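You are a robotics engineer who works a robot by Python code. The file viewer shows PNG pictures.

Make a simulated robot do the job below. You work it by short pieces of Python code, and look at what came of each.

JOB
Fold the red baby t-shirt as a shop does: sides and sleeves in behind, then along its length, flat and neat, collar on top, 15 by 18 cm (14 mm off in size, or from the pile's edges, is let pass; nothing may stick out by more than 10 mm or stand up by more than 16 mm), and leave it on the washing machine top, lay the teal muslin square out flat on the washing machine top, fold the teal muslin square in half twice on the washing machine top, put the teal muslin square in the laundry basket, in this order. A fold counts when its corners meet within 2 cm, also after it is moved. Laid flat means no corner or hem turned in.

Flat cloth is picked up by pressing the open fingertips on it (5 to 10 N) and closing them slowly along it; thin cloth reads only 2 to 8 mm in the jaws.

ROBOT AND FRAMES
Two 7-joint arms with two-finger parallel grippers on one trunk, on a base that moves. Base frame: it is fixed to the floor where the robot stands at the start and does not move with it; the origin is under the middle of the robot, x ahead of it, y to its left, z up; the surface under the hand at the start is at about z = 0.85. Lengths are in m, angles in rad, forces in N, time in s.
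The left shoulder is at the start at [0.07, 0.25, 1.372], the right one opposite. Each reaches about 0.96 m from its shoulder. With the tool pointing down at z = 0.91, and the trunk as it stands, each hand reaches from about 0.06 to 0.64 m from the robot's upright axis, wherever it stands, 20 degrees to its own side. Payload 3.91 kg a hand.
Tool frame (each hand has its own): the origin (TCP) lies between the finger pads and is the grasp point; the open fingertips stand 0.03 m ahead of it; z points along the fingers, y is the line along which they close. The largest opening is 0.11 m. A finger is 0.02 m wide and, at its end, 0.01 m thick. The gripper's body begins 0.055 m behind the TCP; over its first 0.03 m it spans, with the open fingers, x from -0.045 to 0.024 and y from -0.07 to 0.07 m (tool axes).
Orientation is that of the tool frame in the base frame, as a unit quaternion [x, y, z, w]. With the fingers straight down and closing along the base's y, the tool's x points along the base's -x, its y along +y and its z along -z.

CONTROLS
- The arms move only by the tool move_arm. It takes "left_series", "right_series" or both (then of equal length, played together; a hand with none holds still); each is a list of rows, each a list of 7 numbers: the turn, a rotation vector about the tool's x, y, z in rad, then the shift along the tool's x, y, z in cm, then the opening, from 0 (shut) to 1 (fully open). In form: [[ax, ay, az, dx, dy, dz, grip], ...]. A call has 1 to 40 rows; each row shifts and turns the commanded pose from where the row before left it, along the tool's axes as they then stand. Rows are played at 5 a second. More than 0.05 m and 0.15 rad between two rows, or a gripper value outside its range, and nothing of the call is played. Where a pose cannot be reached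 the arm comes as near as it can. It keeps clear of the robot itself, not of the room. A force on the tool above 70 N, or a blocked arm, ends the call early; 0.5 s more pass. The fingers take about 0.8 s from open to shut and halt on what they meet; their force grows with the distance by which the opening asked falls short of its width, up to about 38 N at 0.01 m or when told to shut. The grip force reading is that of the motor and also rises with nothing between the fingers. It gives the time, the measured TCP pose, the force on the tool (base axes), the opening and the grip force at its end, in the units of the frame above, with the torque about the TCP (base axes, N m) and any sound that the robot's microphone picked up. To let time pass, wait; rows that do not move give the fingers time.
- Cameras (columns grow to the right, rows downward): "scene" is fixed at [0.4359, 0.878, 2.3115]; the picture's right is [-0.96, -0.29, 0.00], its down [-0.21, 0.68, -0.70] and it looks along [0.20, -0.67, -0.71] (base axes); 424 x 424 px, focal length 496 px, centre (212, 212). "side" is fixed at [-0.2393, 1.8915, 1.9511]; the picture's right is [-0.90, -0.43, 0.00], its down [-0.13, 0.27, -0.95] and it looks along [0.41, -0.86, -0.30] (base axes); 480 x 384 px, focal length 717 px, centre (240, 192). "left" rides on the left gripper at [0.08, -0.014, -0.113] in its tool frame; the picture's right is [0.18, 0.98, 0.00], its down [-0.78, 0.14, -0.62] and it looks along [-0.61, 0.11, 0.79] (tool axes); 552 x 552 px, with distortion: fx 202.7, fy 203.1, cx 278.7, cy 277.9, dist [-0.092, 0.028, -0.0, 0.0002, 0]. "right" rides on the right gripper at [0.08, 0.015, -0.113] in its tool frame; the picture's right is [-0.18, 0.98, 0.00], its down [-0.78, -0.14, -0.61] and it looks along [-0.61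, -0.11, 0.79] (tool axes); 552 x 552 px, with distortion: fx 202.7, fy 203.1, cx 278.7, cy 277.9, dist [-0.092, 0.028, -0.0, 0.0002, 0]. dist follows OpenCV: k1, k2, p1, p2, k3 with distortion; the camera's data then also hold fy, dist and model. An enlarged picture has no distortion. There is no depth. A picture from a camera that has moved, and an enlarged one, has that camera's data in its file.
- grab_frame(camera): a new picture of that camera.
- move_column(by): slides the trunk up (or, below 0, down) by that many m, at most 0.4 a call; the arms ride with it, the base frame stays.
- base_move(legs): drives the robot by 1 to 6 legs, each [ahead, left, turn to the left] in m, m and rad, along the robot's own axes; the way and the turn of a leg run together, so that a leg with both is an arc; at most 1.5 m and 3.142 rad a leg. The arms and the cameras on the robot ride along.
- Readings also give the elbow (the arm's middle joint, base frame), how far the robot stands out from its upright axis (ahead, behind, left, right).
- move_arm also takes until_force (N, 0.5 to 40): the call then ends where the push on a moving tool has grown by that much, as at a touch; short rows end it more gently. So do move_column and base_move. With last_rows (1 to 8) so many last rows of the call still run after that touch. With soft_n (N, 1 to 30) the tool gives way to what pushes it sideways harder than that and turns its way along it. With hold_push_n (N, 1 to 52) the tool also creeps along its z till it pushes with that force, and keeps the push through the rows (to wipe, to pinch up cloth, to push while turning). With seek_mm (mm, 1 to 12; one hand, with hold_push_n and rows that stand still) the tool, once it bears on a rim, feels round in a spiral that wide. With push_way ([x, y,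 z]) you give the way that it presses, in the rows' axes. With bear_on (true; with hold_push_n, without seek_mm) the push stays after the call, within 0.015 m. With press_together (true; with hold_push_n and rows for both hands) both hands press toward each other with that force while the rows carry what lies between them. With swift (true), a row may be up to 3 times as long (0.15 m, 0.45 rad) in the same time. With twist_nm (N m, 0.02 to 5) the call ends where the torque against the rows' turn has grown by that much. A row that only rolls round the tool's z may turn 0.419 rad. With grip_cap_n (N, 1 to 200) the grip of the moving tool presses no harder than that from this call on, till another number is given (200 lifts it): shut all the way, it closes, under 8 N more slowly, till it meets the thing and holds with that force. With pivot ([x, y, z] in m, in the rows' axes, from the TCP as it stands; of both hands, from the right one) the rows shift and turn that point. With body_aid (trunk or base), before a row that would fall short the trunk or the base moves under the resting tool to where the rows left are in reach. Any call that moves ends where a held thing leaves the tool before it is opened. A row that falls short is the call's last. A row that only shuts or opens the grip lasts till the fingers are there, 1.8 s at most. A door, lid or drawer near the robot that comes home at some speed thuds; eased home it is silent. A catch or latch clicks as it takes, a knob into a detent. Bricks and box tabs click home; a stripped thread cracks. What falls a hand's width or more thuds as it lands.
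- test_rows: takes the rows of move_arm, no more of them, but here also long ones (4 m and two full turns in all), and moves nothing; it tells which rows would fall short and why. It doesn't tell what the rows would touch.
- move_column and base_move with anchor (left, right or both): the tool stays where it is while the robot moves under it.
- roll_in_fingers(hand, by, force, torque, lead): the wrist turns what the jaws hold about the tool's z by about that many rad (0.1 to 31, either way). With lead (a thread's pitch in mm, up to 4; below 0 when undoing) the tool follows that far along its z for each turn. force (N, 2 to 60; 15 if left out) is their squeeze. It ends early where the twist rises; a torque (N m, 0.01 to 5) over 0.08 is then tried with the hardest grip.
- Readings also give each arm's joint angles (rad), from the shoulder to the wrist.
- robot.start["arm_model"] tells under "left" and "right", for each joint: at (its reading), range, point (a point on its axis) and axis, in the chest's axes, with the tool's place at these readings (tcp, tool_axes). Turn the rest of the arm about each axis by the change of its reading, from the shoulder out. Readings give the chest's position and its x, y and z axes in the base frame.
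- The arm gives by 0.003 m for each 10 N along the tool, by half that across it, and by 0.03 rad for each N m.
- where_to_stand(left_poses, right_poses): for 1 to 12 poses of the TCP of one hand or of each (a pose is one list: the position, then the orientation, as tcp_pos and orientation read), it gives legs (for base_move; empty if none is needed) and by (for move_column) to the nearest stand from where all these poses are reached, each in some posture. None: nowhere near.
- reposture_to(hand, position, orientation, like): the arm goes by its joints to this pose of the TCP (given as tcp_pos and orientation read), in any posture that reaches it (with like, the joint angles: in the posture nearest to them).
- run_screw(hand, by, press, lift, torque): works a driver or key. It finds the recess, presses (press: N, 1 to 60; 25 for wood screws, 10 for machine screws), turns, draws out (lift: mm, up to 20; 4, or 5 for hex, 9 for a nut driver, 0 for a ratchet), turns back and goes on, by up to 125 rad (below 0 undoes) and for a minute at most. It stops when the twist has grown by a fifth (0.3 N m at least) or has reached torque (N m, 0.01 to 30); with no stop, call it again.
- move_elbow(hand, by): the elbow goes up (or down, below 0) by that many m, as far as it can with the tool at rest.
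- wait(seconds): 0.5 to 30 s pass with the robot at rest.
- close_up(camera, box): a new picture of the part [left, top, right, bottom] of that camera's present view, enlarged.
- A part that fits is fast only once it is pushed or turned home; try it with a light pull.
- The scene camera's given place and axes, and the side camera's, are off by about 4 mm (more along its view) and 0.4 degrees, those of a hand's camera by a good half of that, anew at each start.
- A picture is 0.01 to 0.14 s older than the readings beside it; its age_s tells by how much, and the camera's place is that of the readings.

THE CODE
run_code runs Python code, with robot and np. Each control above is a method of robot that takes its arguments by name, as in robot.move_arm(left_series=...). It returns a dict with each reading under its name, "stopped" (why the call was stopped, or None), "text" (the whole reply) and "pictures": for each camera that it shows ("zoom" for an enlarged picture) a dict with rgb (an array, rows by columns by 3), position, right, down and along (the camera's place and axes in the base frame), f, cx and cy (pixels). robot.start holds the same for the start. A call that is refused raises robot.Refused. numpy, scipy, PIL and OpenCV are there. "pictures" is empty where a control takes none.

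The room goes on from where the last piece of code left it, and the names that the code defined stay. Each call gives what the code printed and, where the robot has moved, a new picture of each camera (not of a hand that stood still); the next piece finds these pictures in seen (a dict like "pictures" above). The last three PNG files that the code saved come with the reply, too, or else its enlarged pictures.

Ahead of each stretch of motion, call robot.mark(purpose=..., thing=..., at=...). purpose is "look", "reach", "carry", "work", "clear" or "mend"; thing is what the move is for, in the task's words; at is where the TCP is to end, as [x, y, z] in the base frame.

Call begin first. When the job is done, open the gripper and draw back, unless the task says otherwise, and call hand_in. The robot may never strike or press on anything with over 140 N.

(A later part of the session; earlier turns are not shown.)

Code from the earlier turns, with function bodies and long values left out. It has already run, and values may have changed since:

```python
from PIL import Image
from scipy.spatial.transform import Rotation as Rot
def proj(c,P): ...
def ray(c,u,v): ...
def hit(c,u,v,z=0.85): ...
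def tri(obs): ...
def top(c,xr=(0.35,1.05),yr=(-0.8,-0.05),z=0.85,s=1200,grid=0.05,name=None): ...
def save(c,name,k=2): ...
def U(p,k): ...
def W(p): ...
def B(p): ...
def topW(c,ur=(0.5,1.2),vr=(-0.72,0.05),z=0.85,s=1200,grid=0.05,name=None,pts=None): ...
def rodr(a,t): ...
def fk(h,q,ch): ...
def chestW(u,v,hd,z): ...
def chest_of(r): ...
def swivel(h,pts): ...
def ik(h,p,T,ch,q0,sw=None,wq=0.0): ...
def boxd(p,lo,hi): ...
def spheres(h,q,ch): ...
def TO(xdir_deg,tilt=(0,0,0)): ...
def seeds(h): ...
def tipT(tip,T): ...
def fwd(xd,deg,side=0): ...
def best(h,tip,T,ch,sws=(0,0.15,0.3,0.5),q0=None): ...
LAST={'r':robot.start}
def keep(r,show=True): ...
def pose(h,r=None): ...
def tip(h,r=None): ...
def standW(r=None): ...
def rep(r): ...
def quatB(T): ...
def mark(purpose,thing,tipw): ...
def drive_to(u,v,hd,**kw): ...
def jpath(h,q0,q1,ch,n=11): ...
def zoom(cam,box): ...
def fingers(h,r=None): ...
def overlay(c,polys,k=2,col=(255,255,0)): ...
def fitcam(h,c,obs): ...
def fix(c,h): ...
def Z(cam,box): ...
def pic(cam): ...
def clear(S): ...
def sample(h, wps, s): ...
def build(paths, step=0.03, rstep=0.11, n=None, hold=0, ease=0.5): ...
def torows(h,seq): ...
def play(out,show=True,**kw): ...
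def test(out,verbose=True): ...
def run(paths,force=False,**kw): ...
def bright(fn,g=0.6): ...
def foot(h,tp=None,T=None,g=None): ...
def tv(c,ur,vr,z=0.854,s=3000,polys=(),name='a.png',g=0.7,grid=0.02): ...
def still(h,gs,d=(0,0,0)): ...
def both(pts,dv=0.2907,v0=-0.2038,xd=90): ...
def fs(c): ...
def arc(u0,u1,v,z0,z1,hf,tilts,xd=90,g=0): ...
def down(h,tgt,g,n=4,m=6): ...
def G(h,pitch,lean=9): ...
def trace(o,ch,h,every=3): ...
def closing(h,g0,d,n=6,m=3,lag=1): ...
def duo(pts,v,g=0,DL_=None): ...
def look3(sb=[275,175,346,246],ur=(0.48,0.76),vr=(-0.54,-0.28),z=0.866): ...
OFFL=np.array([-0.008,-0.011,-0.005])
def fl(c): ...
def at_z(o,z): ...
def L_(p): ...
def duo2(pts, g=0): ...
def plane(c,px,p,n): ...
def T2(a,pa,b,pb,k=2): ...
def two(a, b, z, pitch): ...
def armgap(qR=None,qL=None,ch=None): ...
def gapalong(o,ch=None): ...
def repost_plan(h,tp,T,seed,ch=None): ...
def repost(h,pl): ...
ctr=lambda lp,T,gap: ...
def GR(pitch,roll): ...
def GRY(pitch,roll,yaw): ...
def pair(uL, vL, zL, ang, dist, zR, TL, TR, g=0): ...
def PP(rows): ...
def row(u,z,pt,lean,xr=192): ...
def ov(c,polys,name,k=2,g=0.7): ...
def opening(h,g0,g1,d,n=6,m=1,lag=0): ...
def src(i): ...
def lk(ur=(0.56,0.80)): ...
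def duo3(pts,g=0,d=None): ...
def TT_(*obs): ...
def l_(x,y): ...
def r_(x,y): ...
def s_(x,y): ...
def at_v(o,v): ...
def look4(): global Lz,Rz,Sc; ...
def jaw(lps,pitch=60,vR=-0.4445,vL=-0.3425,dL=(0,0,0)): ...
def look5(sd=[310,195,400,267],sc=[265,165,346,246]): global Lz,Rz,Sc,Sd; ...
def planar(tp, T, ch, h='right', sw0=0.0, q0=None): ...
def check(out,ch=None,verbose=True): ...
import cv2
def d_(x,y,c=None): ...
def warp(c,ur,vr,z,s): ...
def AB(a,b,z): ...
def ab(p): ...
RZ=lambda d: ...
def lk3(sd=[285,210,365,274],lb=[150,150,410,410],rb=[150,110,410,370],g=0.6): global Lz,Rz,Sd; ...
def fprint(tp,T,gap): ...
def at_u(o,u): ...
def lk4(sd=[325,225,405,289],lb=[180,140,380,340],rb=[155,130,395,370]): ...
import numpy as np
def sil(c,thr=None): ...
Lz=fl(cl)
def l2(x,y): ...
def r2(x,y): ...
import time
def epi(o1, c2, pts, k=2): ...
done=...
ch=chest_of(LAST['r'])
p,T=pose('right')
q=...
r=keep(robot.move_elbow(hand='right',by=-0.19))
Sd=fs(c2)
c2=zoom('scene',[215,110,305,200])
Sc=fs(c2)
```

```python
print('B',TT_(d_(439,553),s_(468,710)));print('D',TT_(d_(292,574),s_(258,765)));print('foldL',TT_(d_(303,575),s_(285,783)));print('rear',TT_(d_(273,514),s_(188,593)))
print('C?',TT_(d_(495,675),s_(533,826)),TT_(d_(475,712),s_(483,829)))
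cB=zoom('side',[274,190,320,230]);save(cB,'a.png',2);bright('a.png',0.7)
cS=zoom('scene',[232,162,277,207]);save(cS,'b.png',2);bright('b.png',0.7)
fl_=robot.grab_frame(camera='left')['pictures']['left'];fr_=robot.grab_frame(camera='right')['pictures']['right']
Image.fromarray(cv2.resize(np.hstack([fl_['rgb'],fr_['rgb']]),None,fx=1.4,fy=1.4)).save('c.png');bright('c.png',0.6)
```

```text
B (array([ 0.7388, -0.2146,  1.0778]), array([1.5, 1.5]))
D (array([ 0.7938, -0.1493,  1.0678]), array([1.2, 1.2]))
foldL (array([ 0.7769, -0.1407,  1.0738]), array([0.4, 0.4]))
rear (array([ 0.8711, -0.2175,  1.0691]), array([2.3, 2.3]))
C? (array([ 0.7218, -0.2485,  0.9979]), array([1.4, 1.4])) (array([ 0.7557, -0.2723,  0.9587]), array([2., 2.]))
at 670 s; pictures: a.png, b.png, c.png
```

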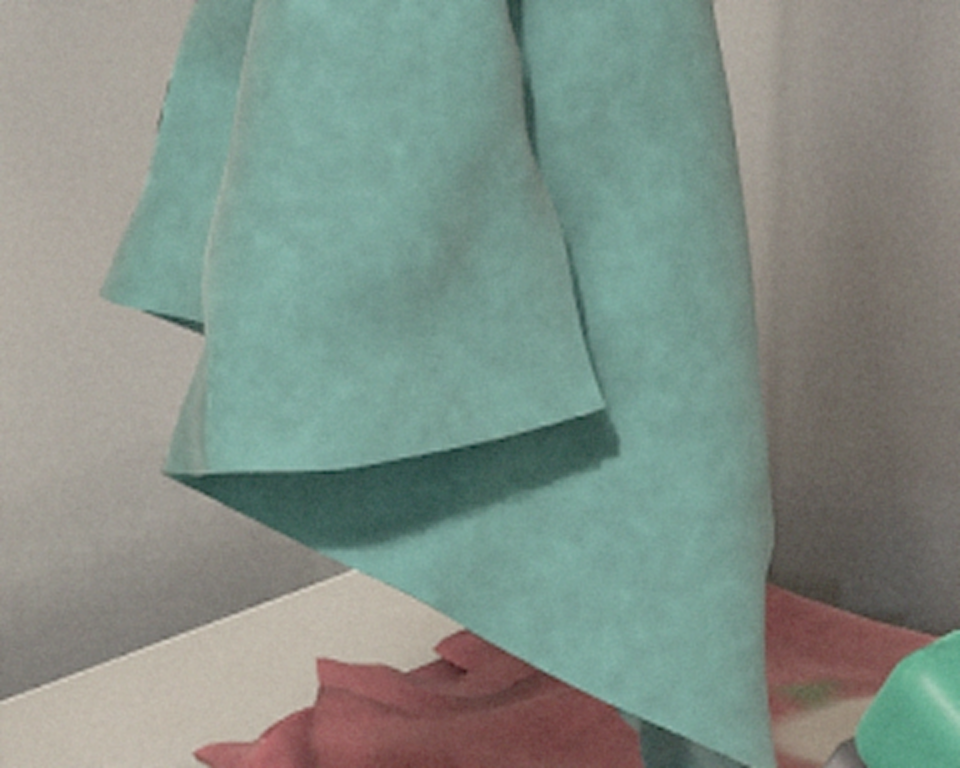

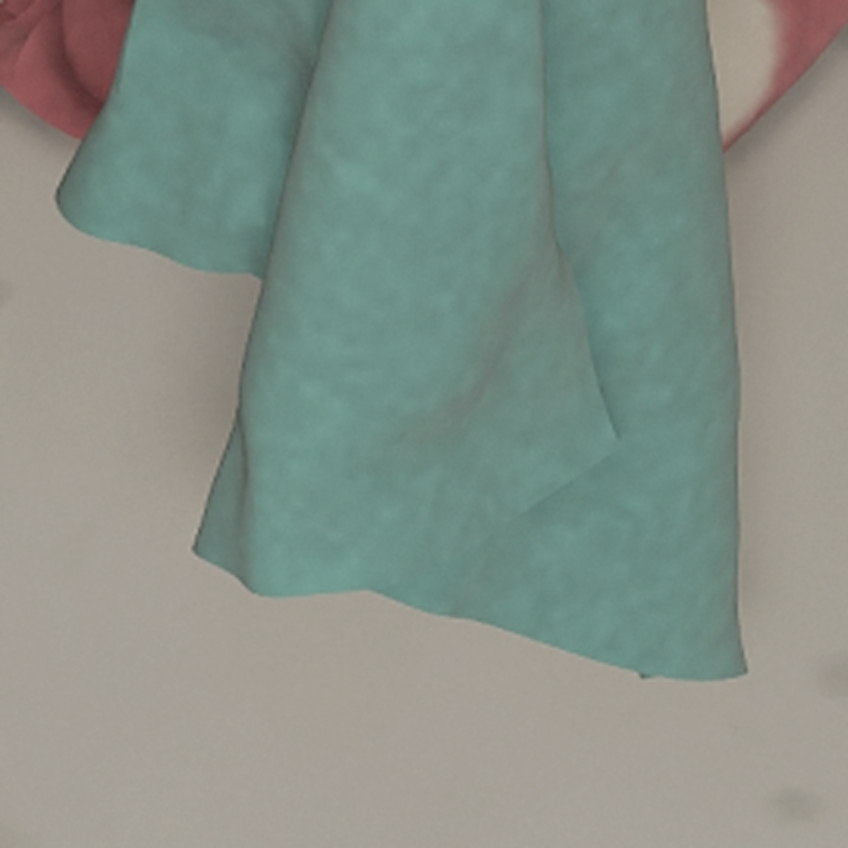

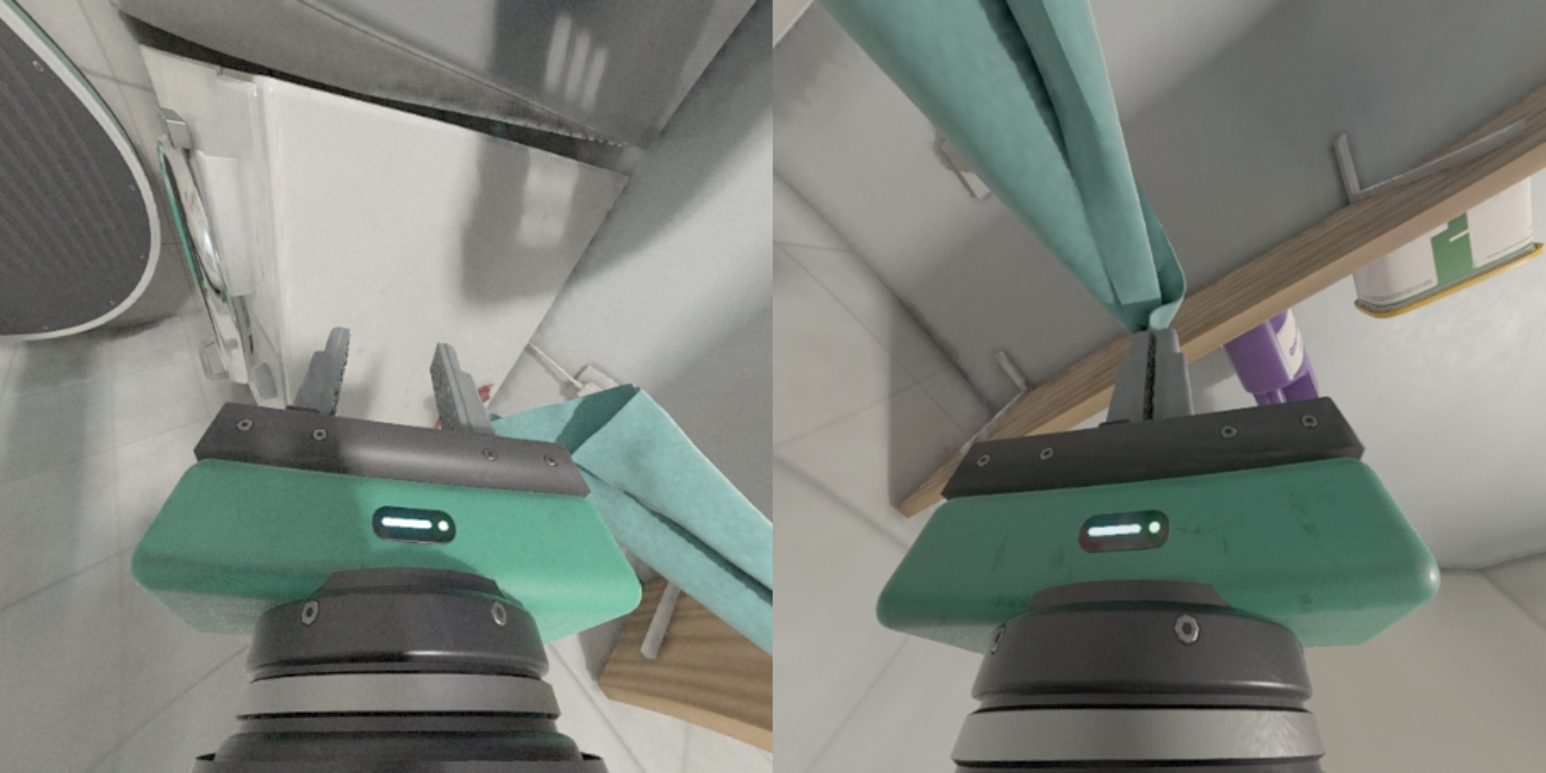

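```python
def mid(Ta,Tb,a=0.5): return (Rot.from_matrix(Ta)*Rot.from_rotvec(a*Rot.from_matrix(Ta.T@Tb).as_rotvec())).as_matrix()
Tr=pose('right')[1];Tl=pose('left')[1]
for yaw in (-35,-45):
    TLg=RZ(2)@fwd(180,76)
    pl={'right':[((0.782,-0.245,1.345),RZ(yaw/2)@Tr,0),((0.795,-0.262,1.335),RZ(yaw)@Tr,0)],
        'left':[(L_((0.635,-0.175,1.02)),mid(Tl,TLg),0.04),(L_((0.675,-0.225,1.065)),TLg,0.03)]}
    o=build(pl,step=0.03,rstep=0.09);print(check(o),test(o));trace(o,chest_of(LAST['r']),'left',6);trace(o,chest_of(LAST['r']),'right',6)
```

```text
chk right 23 err 0.0000 marg [1.9  0.31 1.69 0.18 2.02 0.01 1.93] end sw 0.53 {}
 chk left 23 err 0.0000 marg [0.95 0.36 1.54 0.14 1.73 0.45 2.15] end sw -0.23 {}
  test: every row is in reach
False True
left [ 0.594 -0.141  0.969] [ 0.17  0.52 -1.03  2.37 -0.08 -1.56 -0.47] e0.000 elb [0.34 0.22 1.02]
left [ 0.61  -0.163  0.992] [ 0.05  0.45 -0.97  2.37 -0.27 -1.4  -0.21] e0.000 elb [0.3  0.19 1.  ]
left [ 0.633 -0.194  1.023] [-0.09  0.27 -0.91  2.3  -0.6  -1.19  0.19] e0.000 elb [0.25 0.12 0.98]
left [ 0.656 -0.223  1.049] [-0.18  0.05 -0.88  2.18 -0.97 -1.05  0.63] e0.000 elb [0.21 0.04 0.97]
right [ 0.766 -0.234  1.351] [ 0.75  0.05 -0.75  2.34 -0.28 -1.76  0.94] e0.000 elb [ 0.57 -0.47  1.09]
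right [ 0.775 -0.239  1.348] [ 0.77  0.01 -0.8   2.28 -0.43 -1.83  0.98] e0.000 elb [ 0.57 -0.45  1.09]
right [ 0.784 -0.247  1.344] [ 0.8  -0.02 -0.85  2.18 -0.61 -1.92  1.03] e0.000 elb [ 0.58 -0.44  1.1 ]
right [ 0.792 -0.257  1.338] [ 0.83 -0.05 -0.88  2.09 -0.75 -2.    1.08] e0.000 elb [ 0.58 -0.43  1.11]
 chk right 23 err 0.0000 marg [1.9  0.2  1.68 0.18 1.8  0.01 1.94] end sw 0.42 {}
 chk left 23 err 0.0000 marg [0.95 0.36 1.54 0.14 1.73 0.45 2.15] end sw -0.23 {}
  test: every row is in reach
False True
left [ 0.594 -0.141  0.969] [ 0.17  0.52 -1.03  2.37 -0.08 -1.56 -0.47] e0.000 elb [0.34 0.22 1.02]
left [ 0.61  -0.163  0.992] [ 0.05  0.45 -0.97  2.37 -0.27 -1.4  -0.21] e0.000 elb [0.3  0.19 1.  ]
left [ 0.633 -0.194  1.023] [-0.09  0.27 -0.91  2.3  -0.6  -1.19  0.19] e0.000 elb [0.25 0.12 0.98]
left [ 0.656 -0.223  1.049] [-0.18  0.05 -0.88  2.18 -0.97 -1.05  0.63] e0.000 elb [0.21 0.04 0.97]
right [ 0.766 -0.234  1.351] [ 0.75  0.05 -0.75  2.34 -0.29 -1.76  0.94] e0.000 elb [ 0.57 -0.47  1.09]
right [ 0.775 -0.239  1.348] [ 0.78  0.   -0.82  2.26 -0.48 -1.86  0.99] e0.000 elb [ 0.57 -0.45  1.1 ]
right [ 0.784 -0.247  1.344] [ 0.83 -0.05 -0.88  2.13 -0.7  -1.98  1.05] e0.000 elb [ 0.58 -0.43  1.11]
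right [ 0.792 -0.257  1.338] [ 0.78 -0.16 -0.84  1.99 -0.96 -2.    1.03] e0.000 elb [ 0.57 -0.38  1.1 ]
at 670 s; pictures: scene, side
```

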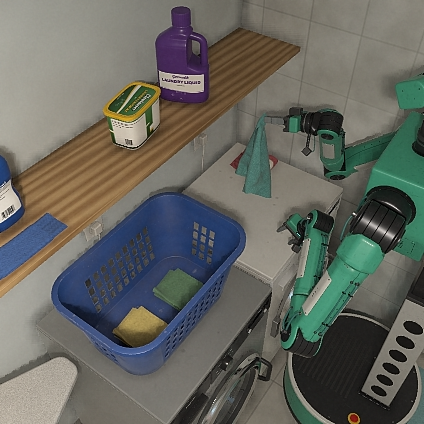

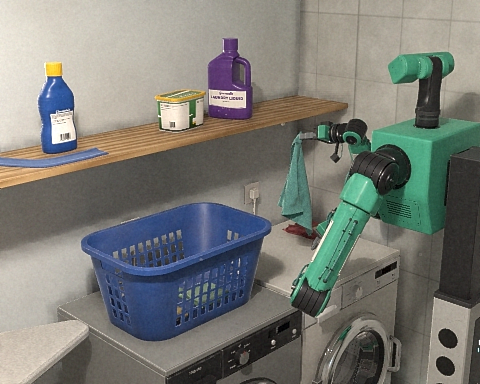

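```python
for tp,yaw,pf,xd in (((0.81,-0.30,1.30),-28,90,155),((0.82,-0.31,1.30),-34,92,150)):
    Tn=RZ(yaw)@fwd(xd,pf)
    TLg=RZ(0)@fwd(180,76)
    pl={'right':[((tip('right')+np.array(tp))/2,mid(Tr,Tn),0),(tp,Tn,0)],
        'left':[(L_((0.64,-0.19,1.0)),mid(Tl,TLg),0.04),(L_((0.69,tp[1]+0.03,1.03)),TLg,0.03)]}
    o=build(pl,step=0.03,rstep=0.09);print(check(o),test(o));trace(o,chest_of(LAST['r']),'left',7);trace(o,chest_of(LAST['r']),'right',7)
```

```text
chk right 23 err 0.0000 marg [1.84 0.45 1.65 0.17 1.89 0.21 1.73] end sw 0.59 {'wall': 0.07}
 chk left 23 err 0.0000 marg [0.98 0.3  1.54 0.15 1.67 0.45 2.06] end sw -0.25 {}
  test: every row is in reach
True True
left [ 0.594 -0.142  0.968] [ 0.17  0.52 -1.03  2.37 -0.08 -1.56 -0.47] e0.000 elb [0.34 0.22 1.02]
left [ 0.616 -0.176  0.984] [ 0.03  0.42 -0.96  2.33 -0.32 -1.33 -0.14] e0.000 elb [0.29 0.18 1.  ]
left [ 0.649 -0.229  1.006] [-0.13  0.16 -0.9   2.17 -0.74 -1.07  0.36] e0.000 elb [0.23 0.08 0.97]
left [ 0.679 -0.277  1.023] [-0.17 -0.08 -0.88  1.96 -1.16 -0.96  0.89] e0.000 elb [ 0.22 -0.02  0.98]
right [ 0.767 -0.235  1.35 ] [ 0.75  0.05 -0.75  2.34 -0.29 -1.75  0.94] e0.000 elb [ 0.57 -0.47  1.09]
right [ 0.779 -0.254  1.335] [ 0.72  0.07 -0.83  2.29 -0.52 -1.74  1.03] e0.000 elb [ 0.56 -0.48  1.08]
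right [ 0.796 -0.279  1.316] [ 0.7   0.08 -0.89  2.17 -0.78 -1.76  1.16] e0.000 elb [ 0.55 -0.48  1.07]
right [ 0.809 -0.298  1.301] [ 0.69  0.08 -0.92  2.06 -0.96 -1.8   1.26] e0.000 elb [ 0.55 -0.48  1.07]
 chk right 23 err 0.0000 marg [1.84 0.45 1.66 0.17 1.8  0.2  1.63] end sw 0.57 {}
 chk left 23 err 0.0000 marg [0.98 0.28 1.54 0.15 1.65 0.45 2.05] end sw -0.26 {}
  test: every row is in reach
True True
left [ 0.594 -0.141  0.968] [ 0.17  0.52 -1.03  2.37 -0.08 -1.56 -0.47] e0.000 elb [0.34 0.22 1.02]
left [ 0.616 -0.175  0.984] [ 0.03  0.42 -0.96  2.33 -0.31 -1.33 -0.14] e0.000 elb [0.29 0.18 1.  ]
left [ 0.649 -0.231  1.006] [-0.13  0.16 -0.91  2.16 -0.75 -1.07  0.36] e0.000 elb [0.23 0.08 0.97]
left [ 0.679 -0.286  1.023] [-0.17 -0.1  -0.9   1.94 -1.17 -0.97  0.9 ] e0.000 elb [ 0.22 -0.03  0.98]
right [ 0.767 -0.235  1.35 ] [ 0.75  0.05 -0.75  2.34 -0.29 -1.75  0.94] e0.000 elb [ 0.57 -0.47  1.09]
right [ 0.783 -0.257  1.335] [ 0.71  0.07 -0.83  2.27 -0.56 -1.73  1.06] e0.000 elb [ 0.56 -0.48  1.08]
right [ 0.803 -0.286  1.316] [ 0.69  0.07 -0.89  2.13 -0.86 -1.76  1.23] e0.000 elb [ 0.55 -0.48  1.07]
right [ 0.819 -0.308  1.301] [ 0.69  0.06 -0.9   1.99 -1.05 -1.8   1.36] e0.000 elb [ 0.55 -0.47  1.07]
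at 670 s; pictures: scene, side
```

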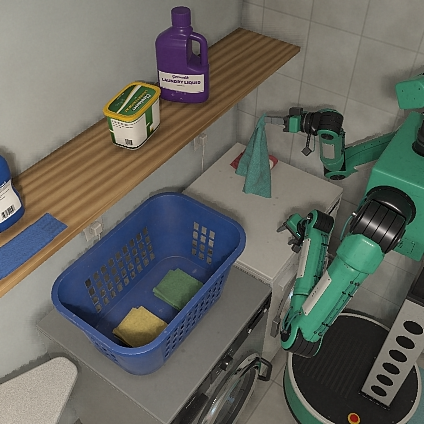

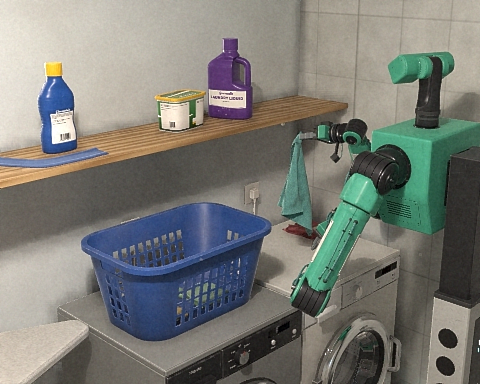

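```python
tp=(0.82,-0.295,1.30);Tn=RZ(-32)@fwd(152,92);TLg=fwd(180,76)
mark('reach','teal muslin square',(0.77,-0.26,1.03))
pl={'right':[((tip('right')+np.array(tp))/2,mid(Tr,Tn),0),(tp,Tn,0)],
    'left':[(L_((0.635,-0.185,1.0)),mid(Tl,TLg),0.04),(L_((0.69,-0.255,1.025)),TLg,0.03)]}
r=run(pl,step=0.03,rstep=0.09)
time.sleep(2.2)
def lkM(sd=[265,150,355,250],sc=[225,125,305,205],lb=[140,60,420,340]):
    global Sd,Sc,Lz
    c2=zoom('side',sd);save(c2,'a.png',2);bright('a.png',0.7);Sd=fs(c2)
    c2=zoom('scene',sc);save(c2,'b.png',2);bright('b.png',0.7);Sc=fs(c2)
    cl=Z('left',lb);Lz=fl(cl);save(cl,'c.png',2);bright('c.png',0.6)
lkM()
```

```text
chk right 23 err 0.0000 marg [1.85 0.45 1.64 0.17 1.82 0.2  1.65] end sw 0.58 {}
 chk left 23 err 0.0000 marg [0.96 0.32 1.54 0.14 1.68 0.45 2.06] end sw -0.25 {}
t 675.7 stopped None stand [ 0.2101 -0.2248  0.0236  1.3681]
  left tip [ 0.682  -0.2677  1.0197] z [ 0.97 -0.   -0.24] x [-0.24  0.   -0.97] F [ 0.4  0.3 -0.1] gap 0.0322 gf 0.1
     q [-0.22 -0.1  -0.84  1.97 -1.19 -0.9   0.93] elb [ 0.201 -0.026  0.978] sw -0.29 {}
  right tip [ 0.8208 -0.2945  1.3001] z [ 0.85 -0.53  0.04] x [ 0.27  0.38 -0.88] F [-1.7 -3.  -2.4] gap 0.0026 gf 38.4
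     q [ 0.62 -0.04 -0.84  1.97 -1.14 -1.7   1.28] elb [ 0.525 -0.437  1.05 ] sw 0.43 {'wall': 0.08}
at 676 s; pictures: scene, right, left, side, a.png, b.png, c.png
```

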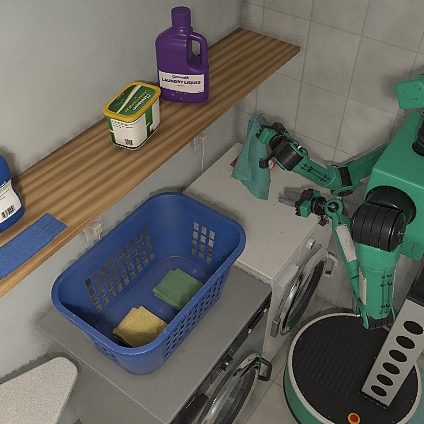

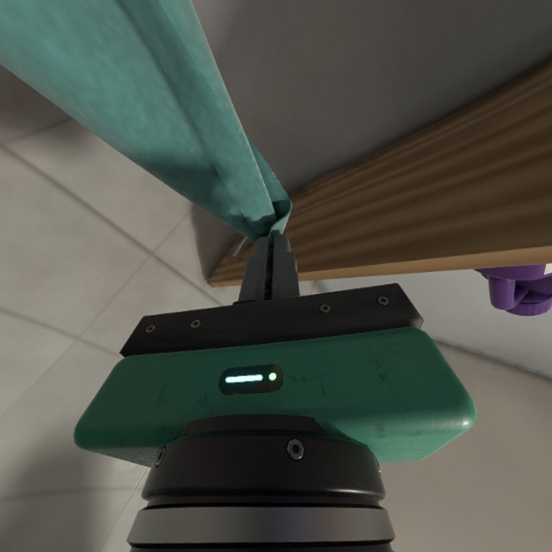

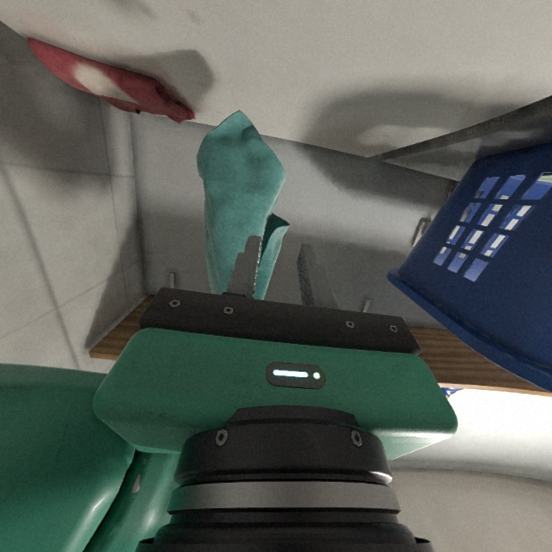

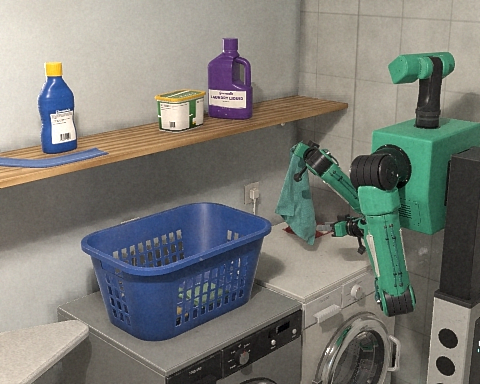

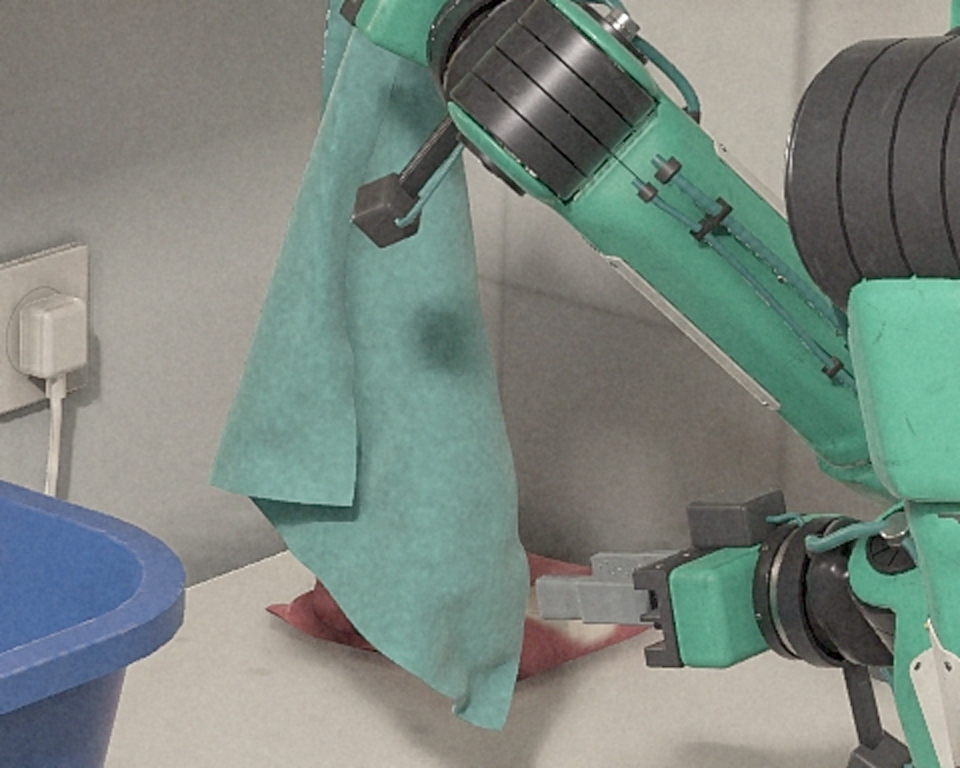

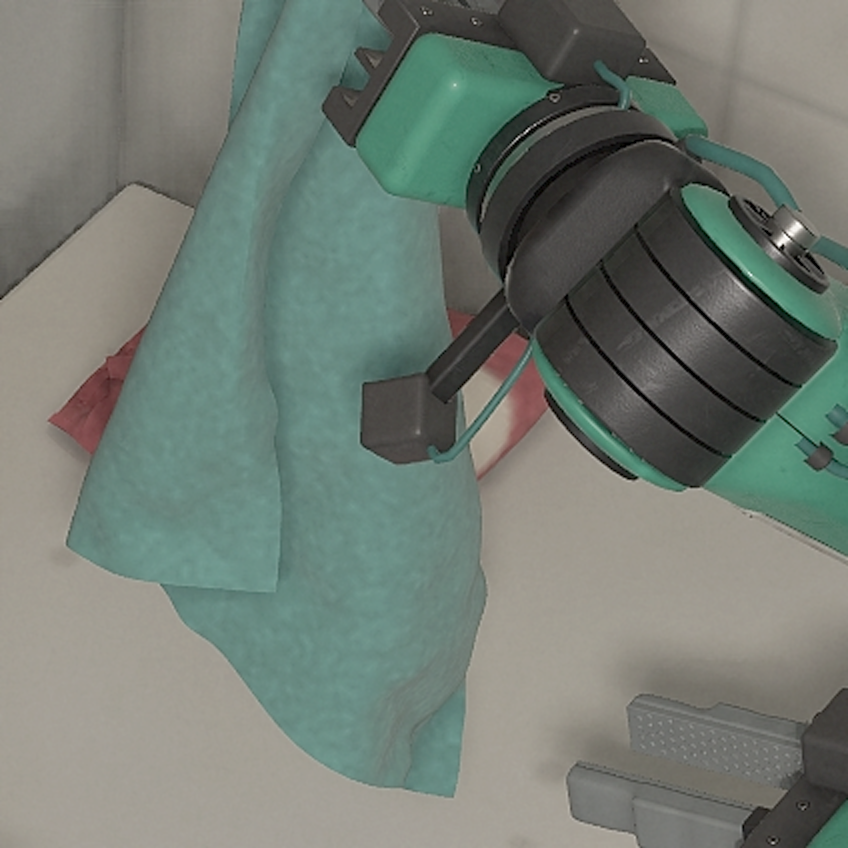

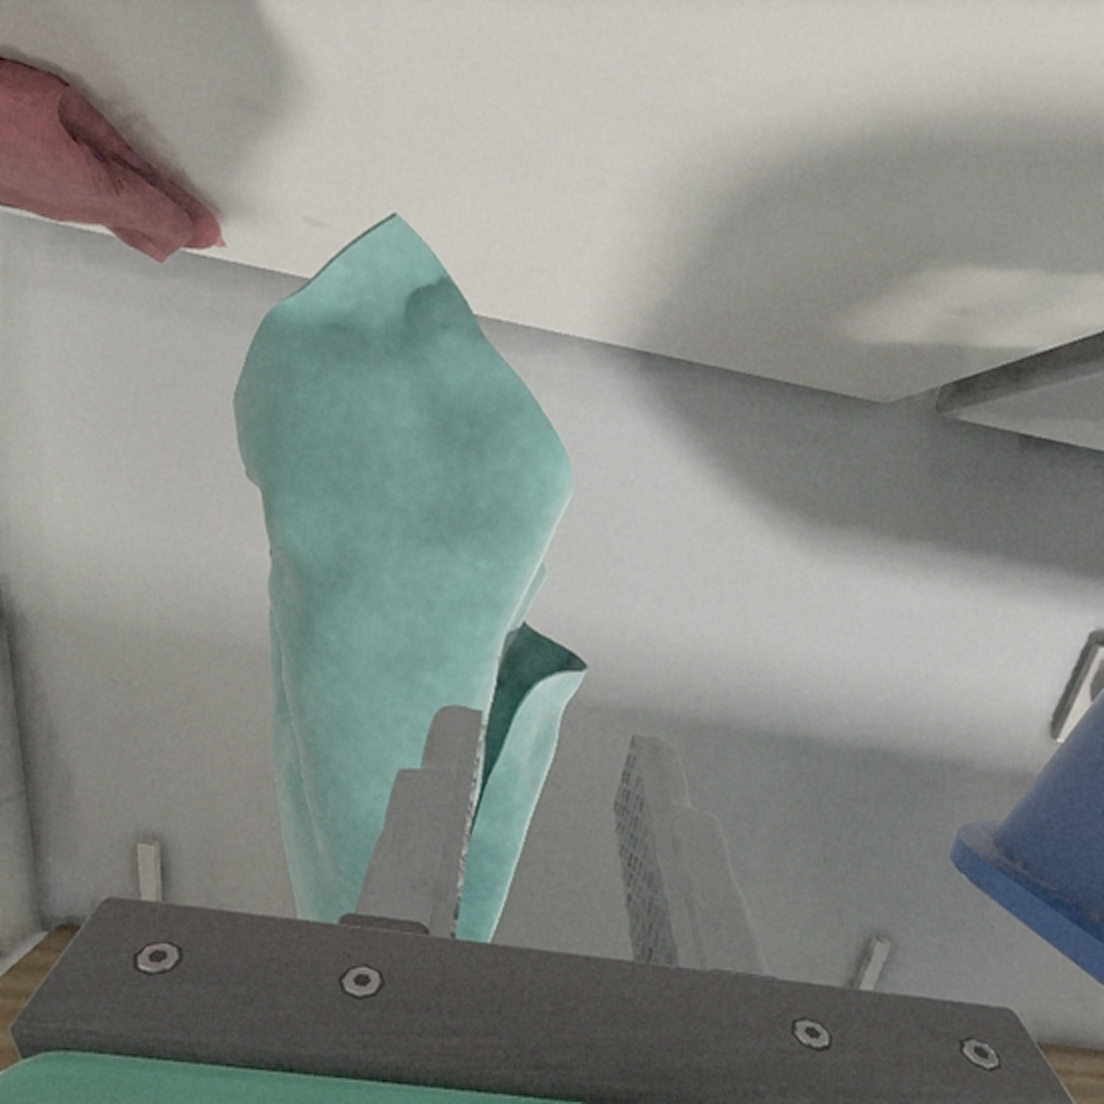

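```python
print('B',TT_(d_(353,506),s_(276,591)),TT_(d_(353,506),s_(276,591),l2(505,730)))
print('lobe',TT_(d_(210,484),s_(66,544),l2(588,668)))
print('C',TT_(d_(502,730),s_(455,796),l2(395,213)))
cl2=Z('left',[245,185,305,275]);Lz2=fl(cl2);save(cl2,'c.png',2);bright('c.png',0.6)
edgeBs=[(353,506),(300,500),(250,497),(210,484)]
for p in [(530,690),(545,678),(565,671)]: print(p,epi(l2(*p),Sd,edgeBs))
mainS=[(250,497),(290,550),(350,630),(400,668),(460,697)]
for p in [(525,625),(540,560),(570,490),(540,410),(490,345)]: print('main',p,epi(l2(*p),Sd,mainS))
for p in [(528,570),(518,470),(498,370)]: print('front fold',[at_v(d_(*p),v) for v in (-0.30,-0.33)])
for p in [(487,600),(480,490),(450,330)]: print('front fold s',[at_v(s_(*p),v) for v in (-0.30,-0.33)])
```

```text
B (array([ 0.8192, -0.2525,  1.0305]), array([1.5, 1.5])) (array([ 0.8159, -0.2549,  1.0389]), array([ 7.8,  9. , 16.4]))
lobe (array([ 0.8933, -0.2276,  1.0327]), array([2.7, 2.6, 2.4]))
C (array([ 0.767 , -0.3113,  0.9114]), array([2.7, 2.7, 4.1]))
(530, 690) (array([ 0.819 , -0.2566,  1.0329]), 0.0030978117039654708, array([353., 506.]))
(545, 678) (array([ 0.8214, -0.253 ,  1.0306]), 1.6293229936389046e-05, array([348., 505.]))
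(565, 671) (array([ 0.8435, -0.2438,  1.0302]), 1.7038090699942476e-05, array([302., 500.]))
main (525, 625) (array([ 0.8915, -0.2604,  1.0181]), 0.002386126527896225, array([250., 497.]))
main (540, 560) (array([ 0.8609, -0.2605,  0.9904]), 3.310751744540529e-05, array([296., 558.]))
main (570, 490) (array([ 0.8213, -0.2555,  0.9651]), 4.834208901370087e-05, array([348., 627.]))
main (540, 410) (array([ 0.8012, -0.2702,  0.9459]), 5.008713224226009e-05, array([397., 665.]))
main (490, 345) (array([ 0.7897, -0.2873,  0.9338]), 8.86900875256547e-05, array([435., 685.]))
front fold [array([ 0.743 , -0.3   ,  1.0043]), array([ 0.7667, -0.33  ,  0.9903])]
front fold [array([ 0.7514, -0.3   ,  1.0548]), array([ 0.7752, -0.33  ,  1.0416])]
front fold [array([ 0.7661, -0.3   ,  1.1036]), array([ 0.79 , -0.33 ,  1.091])]
front fold s [array([ 0.7593, -0.3   ,  1.0221]), array([ 0.7743, -0.33  ,  0.9922])]
front fold s [array([ 0.7671, -0.3   ,  1.0712]), array([ 0.7823, -0.33  ,  1.0424])]
front fold s [array([ 0.7857, -0.3   ,  1.1361]), array([ 0.8013, -0.33  ,  1.1088])]
at 676 s; pictures: c.png
```

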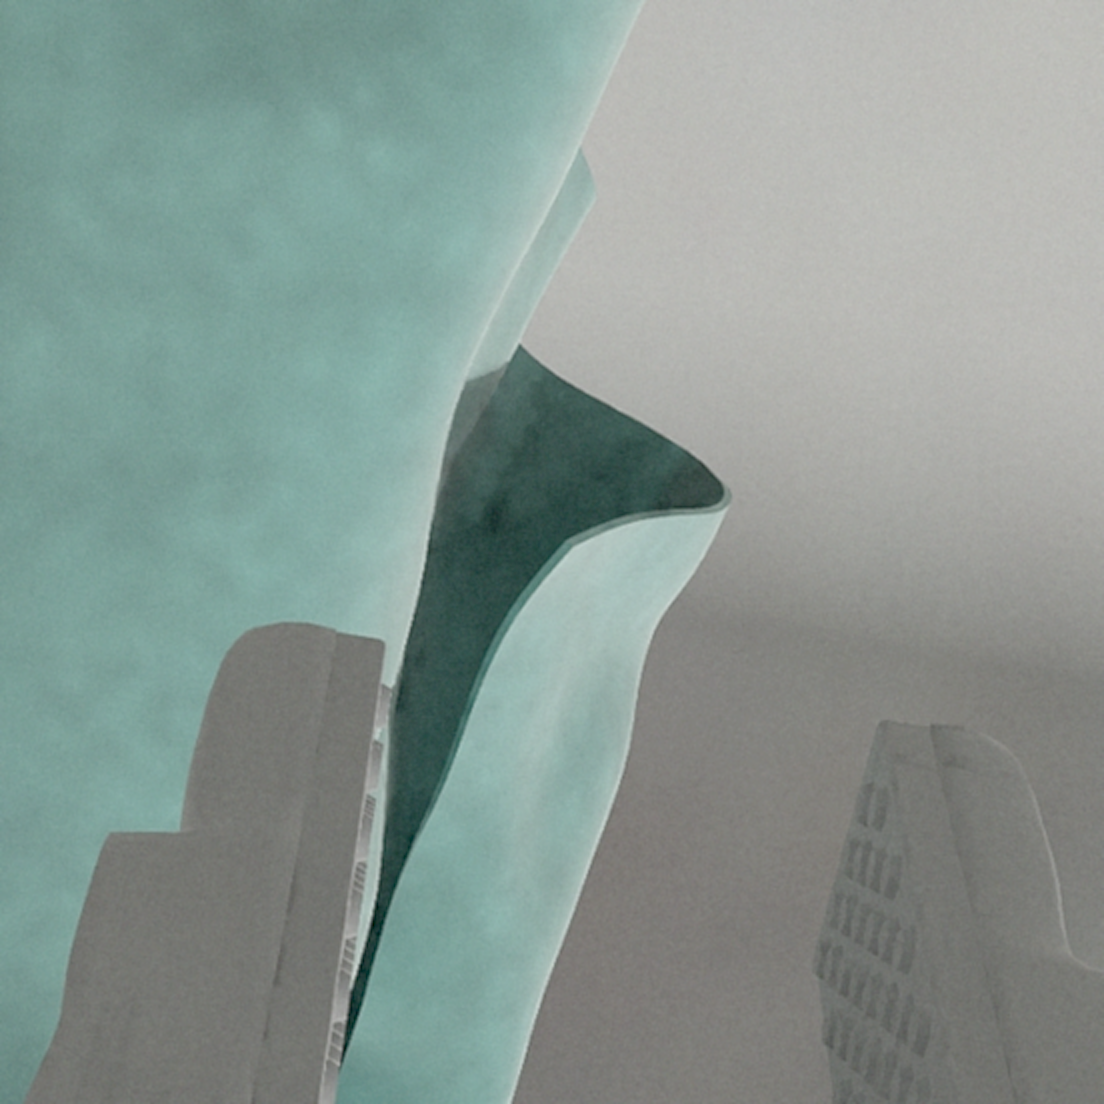

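```python
def l3(x,y): return (Lz2,*U((x,y),2))
print('B',TT_(d_(353,506),s_(276,591),l3(570,545)),TT_(d_(353,506),l3(570,545)))
p,T=pose('left');t=tip('left')-OFFL;g=LAST['r']['left_finger_gap']
yl=T[:,1]*np.sign(T[1,1])
pts=[t+yl*(g/2+a)+T[:,0]*b for a in (0,0.01) for b in (-0.01,0.01)]
for nm,c in (('side',Sd),('scene',Sc)): print(nm,[(proj(c,B(P))*2+0.5).round() for P in pts])
print([(proj(Lz2,B(P))*2+0.5).round() for P in pts])
```

```text
B (array([ 0.8196, -0.2538,  1.0307]), array([0.9, 2.3, 1.9])) (array([ 0.8188, -0.2547,  1.0313]), array([0.8, 0.8]))
side [array([534., 567.]), array([541., 608.]), array([521., 572.]), array([527., 613.])]
scene [array([566., 740.]), array([573., 785.]), array([552., 756.]), array([559., 801.])]
[array([824., 953.]), array([896., 701.]), array([961., 974.]), array([1043.,  726.])]
at 676 s; pictures: none, as the robot has not moved
```

```python
TLg=RZ(-8)@fwd(180,78)
r=run({'left':[(L_((0.765,-0.236,1.012)),TLg,0.026),(L_((0.845,-0.2435,1.012)),TLg,0.026)]},step=0.018,hold=2)
lkM(sd=[268,190,328,245],sc=[230,160,285,210],lb=[225,180,335,290])
```

```text
chk left 13 err 0.0000 marg [0.96 0.32 1.74 0.56 1.71 1.12 2.08] end sw 0.08 {}
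t 678.9 stopped None stand [ 0.2101 -0.2248  0.0236  1.3672]
  left tip [ 0.8373 -0.2535  1.007 ] z [ 0.97 -0.14 -0.21] x [-0.21  0.03 -0.98] F [-0.3 -0.3  0.4] gap 0.0261 gf 0.0
     q [ 0.13 -0.03 -0.7   1.72 -0.82 -0.73  0.86] elb [0.341 0.004 0.974] sw 0.07 {'top': 0.076}
  right tip [ 0.8205 -0.2943  1.3003] z [ 0.85 -0.53  0.04] x [ 0.27  0.38 -0.88] F [-2.2 -3.2 -2. ] gap 0.0026 gf 38.4
     q [ 0.62 -0.04 -0.84  1.97 -1.14 -1.7   1.28] elb [ 0.524 -0.436  1.05 ] sw 0.43 {}
at 679 s; pictures: scene, left, side, a.png, b.png, c.png
```

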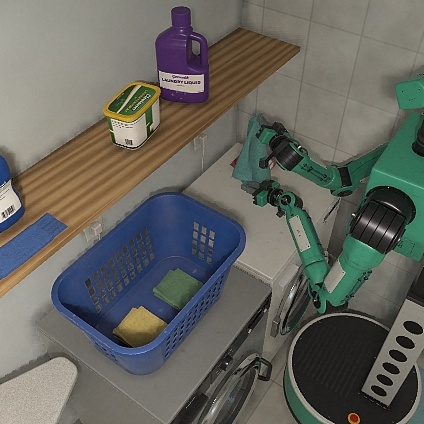

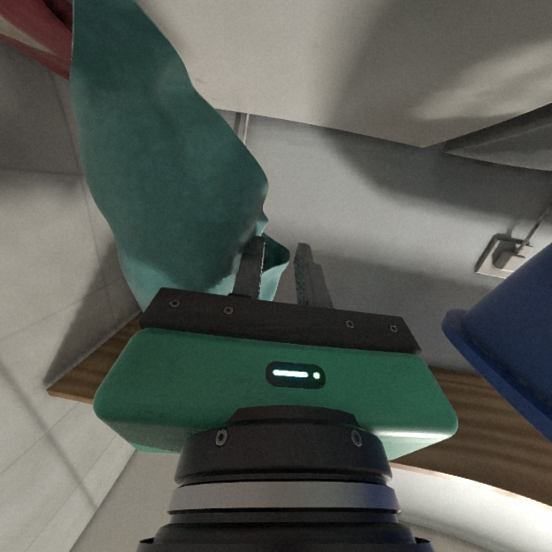

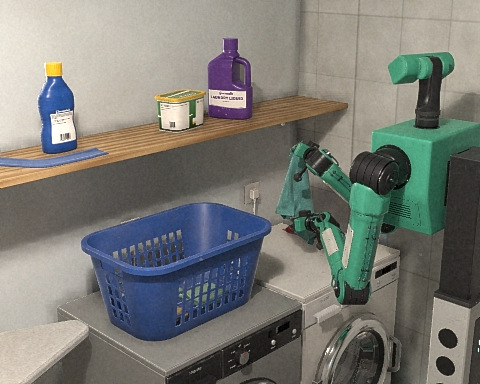

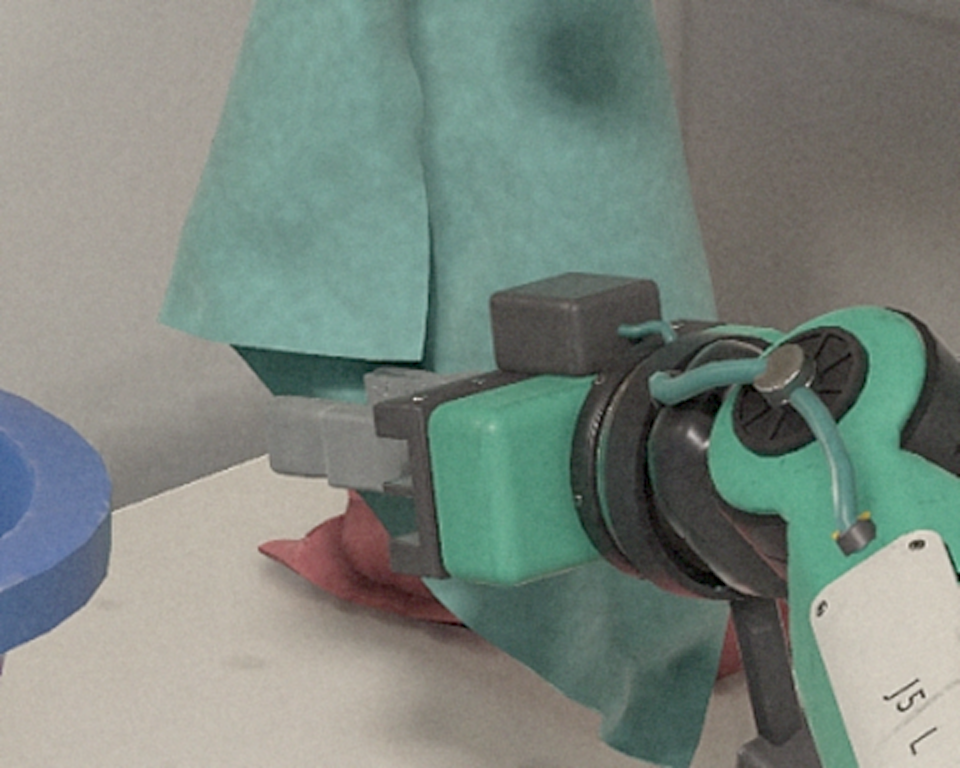

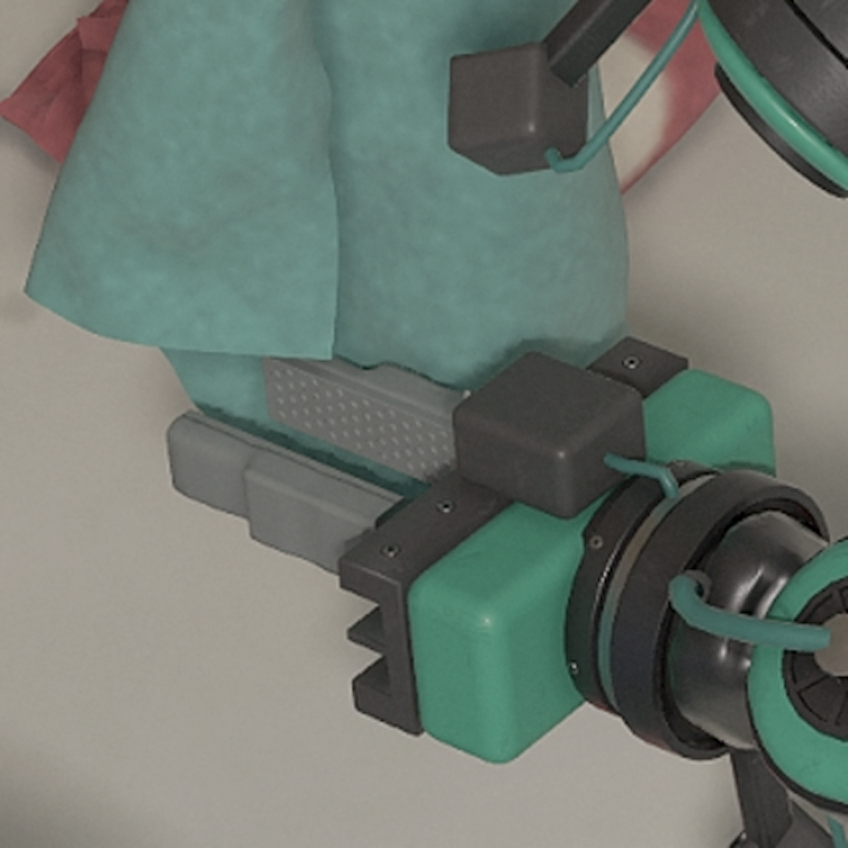

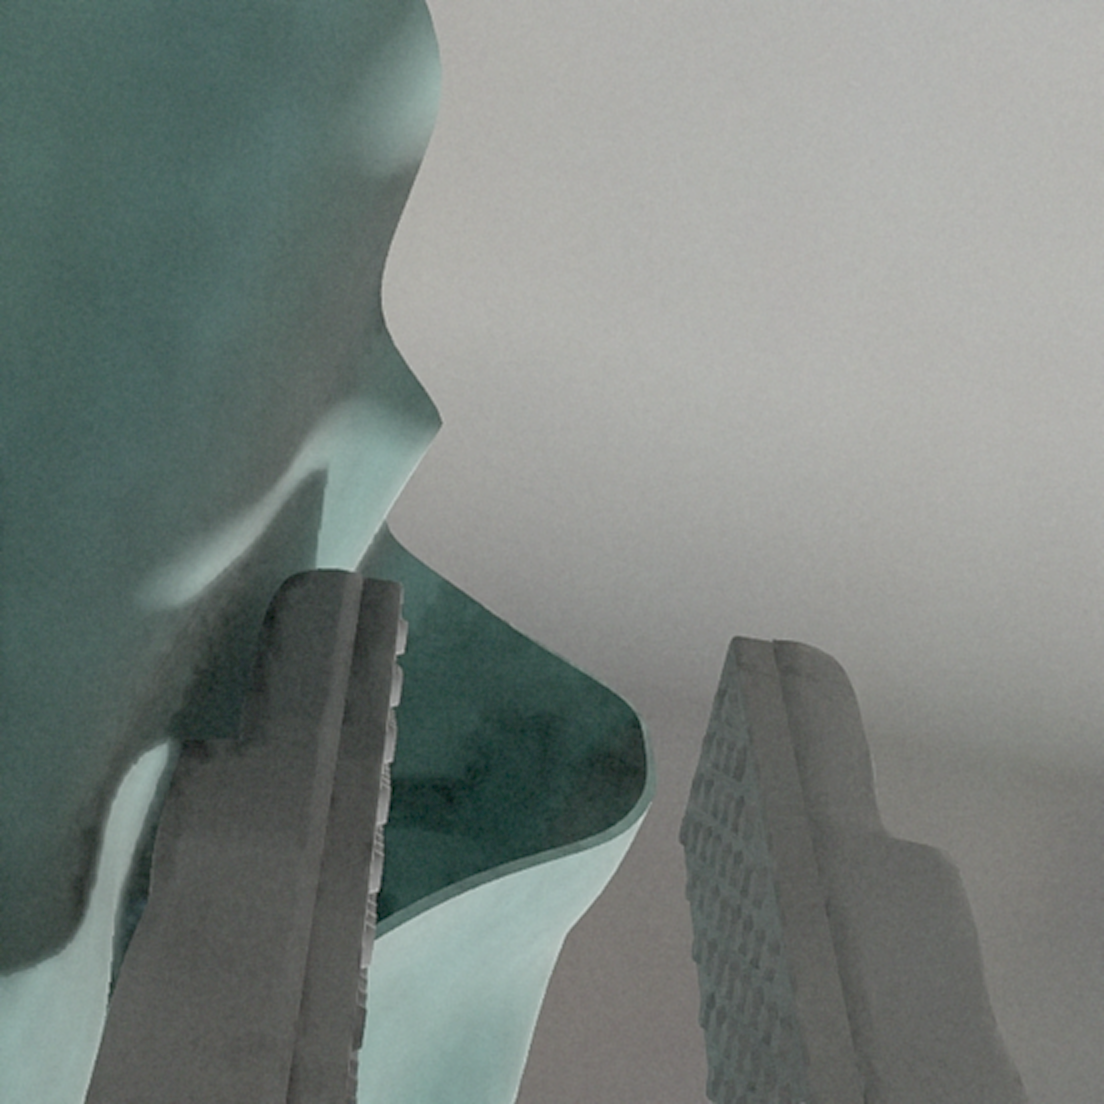

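```python
PB=TT_(d_(422,360),s_(331,358));print('B',PB)
edgeBs=[(422,360),(360,359),(300,353),(230,343),(160,322)]
t=tip('left')-OFFL;T=pose('left')[1];yl=T[:,1]*np.sign(T[1,1])
def rel(P): d=np.array(P)-t;return np.round([d@T[:,2],d@yl,-d@T[:,0]],4)
print('B rel (along,left,up)',rel(PB[0]))
for p in [(377,936),(430,903),(500,872),(580,850)]:
    e=epi(l2(*p),Sd,edgeBs);print(p,e,rel(e[0]))
for nm,o in (('outer tip top',(d_(272,398),s_(187,411))),('inner tip top',(d_(367,372),s_(264,360)))):
    P=TT_(*o);print(nm,P,rel(P[0]))
```

```text
B (array([ 0.8175, -0.253 ,  1.0311]), array([1.5, 1.5]))
B rel (along,left,up) [-0.0295 -0.0142  0.0132]
(377, 936) (array([ 0.8298, -0.2533,  1.0287]), 6.064004600657858e-05, array([384., 359.])) [-0.017  -0.0128  0.0134]
(430, 903) (array([ 0.8364, -0.2501,  1.028 ]), 6.246728752627e-07, array([358., 359.])) [-0.0109 -0.0087  0.014 ]
(500, 872) (array([ 0.8458, -0.2454,  1.0279]), 2.2689897677777973e-05, array([321., 355.])) [-0.0024 -0.0028  0.0157]
(580, 850) (array([ 0.8558, -0.2391,  1.0285]), 2.674578686721231e-05, array([278., 350.])) [0.0063 0.0049 0.0182]
outer tip top (array([ 0.8418, -0.2215,  1.0226]), array([0.6, 0.6])) [-0.0084  0.0203  0.009 ]
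inner tip top (array([ 0.8345, -0.2495,  1.0242]), array([1.7, 1.7])) [-0.0121 -0.0084  0.0099]
at 679 s; pictures: none, as the robot has not moved
```

```python
r=run({'left':[(L_((0.841,-0.2535,1.012)),TLg,0.03),(L_((0.840,-0.2545,1.030)),TLg,0.03)]},step=0.006,hold=2)
lkM(sd=[268,190,328,245],sc=[230,160,285,210],lb=[225,190,335,300])
```

```text
chk left 8 err 0.0000 marg [1.29 0.34 1.85 0.78 2.02 1.24 2.13] end sw 0.06 {}
t 680.6 stopped None stand [ 0.2101 -0.2248  0.0236  1.3672]
  left tip [ 0.8321 -0.2655  1.0249] z [ 0.97 -0.14 -0.21] x [-0.21  0.03 -0.98] F [0.6 0.1 0.2] gap 0.029 gf 0.1
     q [ 0.14 -0.06 -0.71  1.75 -0.81 -0.77  0.82] elb [ 0.343 -0.006  0.975] sw 0.06 {}
  right tip [ 0.8208 -0.2944  1.3002] z [ 0.85 -0.53  0.04] x [ 0.27  0.38 -0.88] F [-2.2 -3.2 -2. ] gap 0.0026 gf 38.4
     q [ 0.62 -0.04 -0.84  1.97 -1.14 -1.7   1.28] elb [ 0.524 -0.436  1.05 ] sw 0.43 {'wall': 0.08}
at 681 s; pictures: scene, left, side, a.png, b.png, c.png
```

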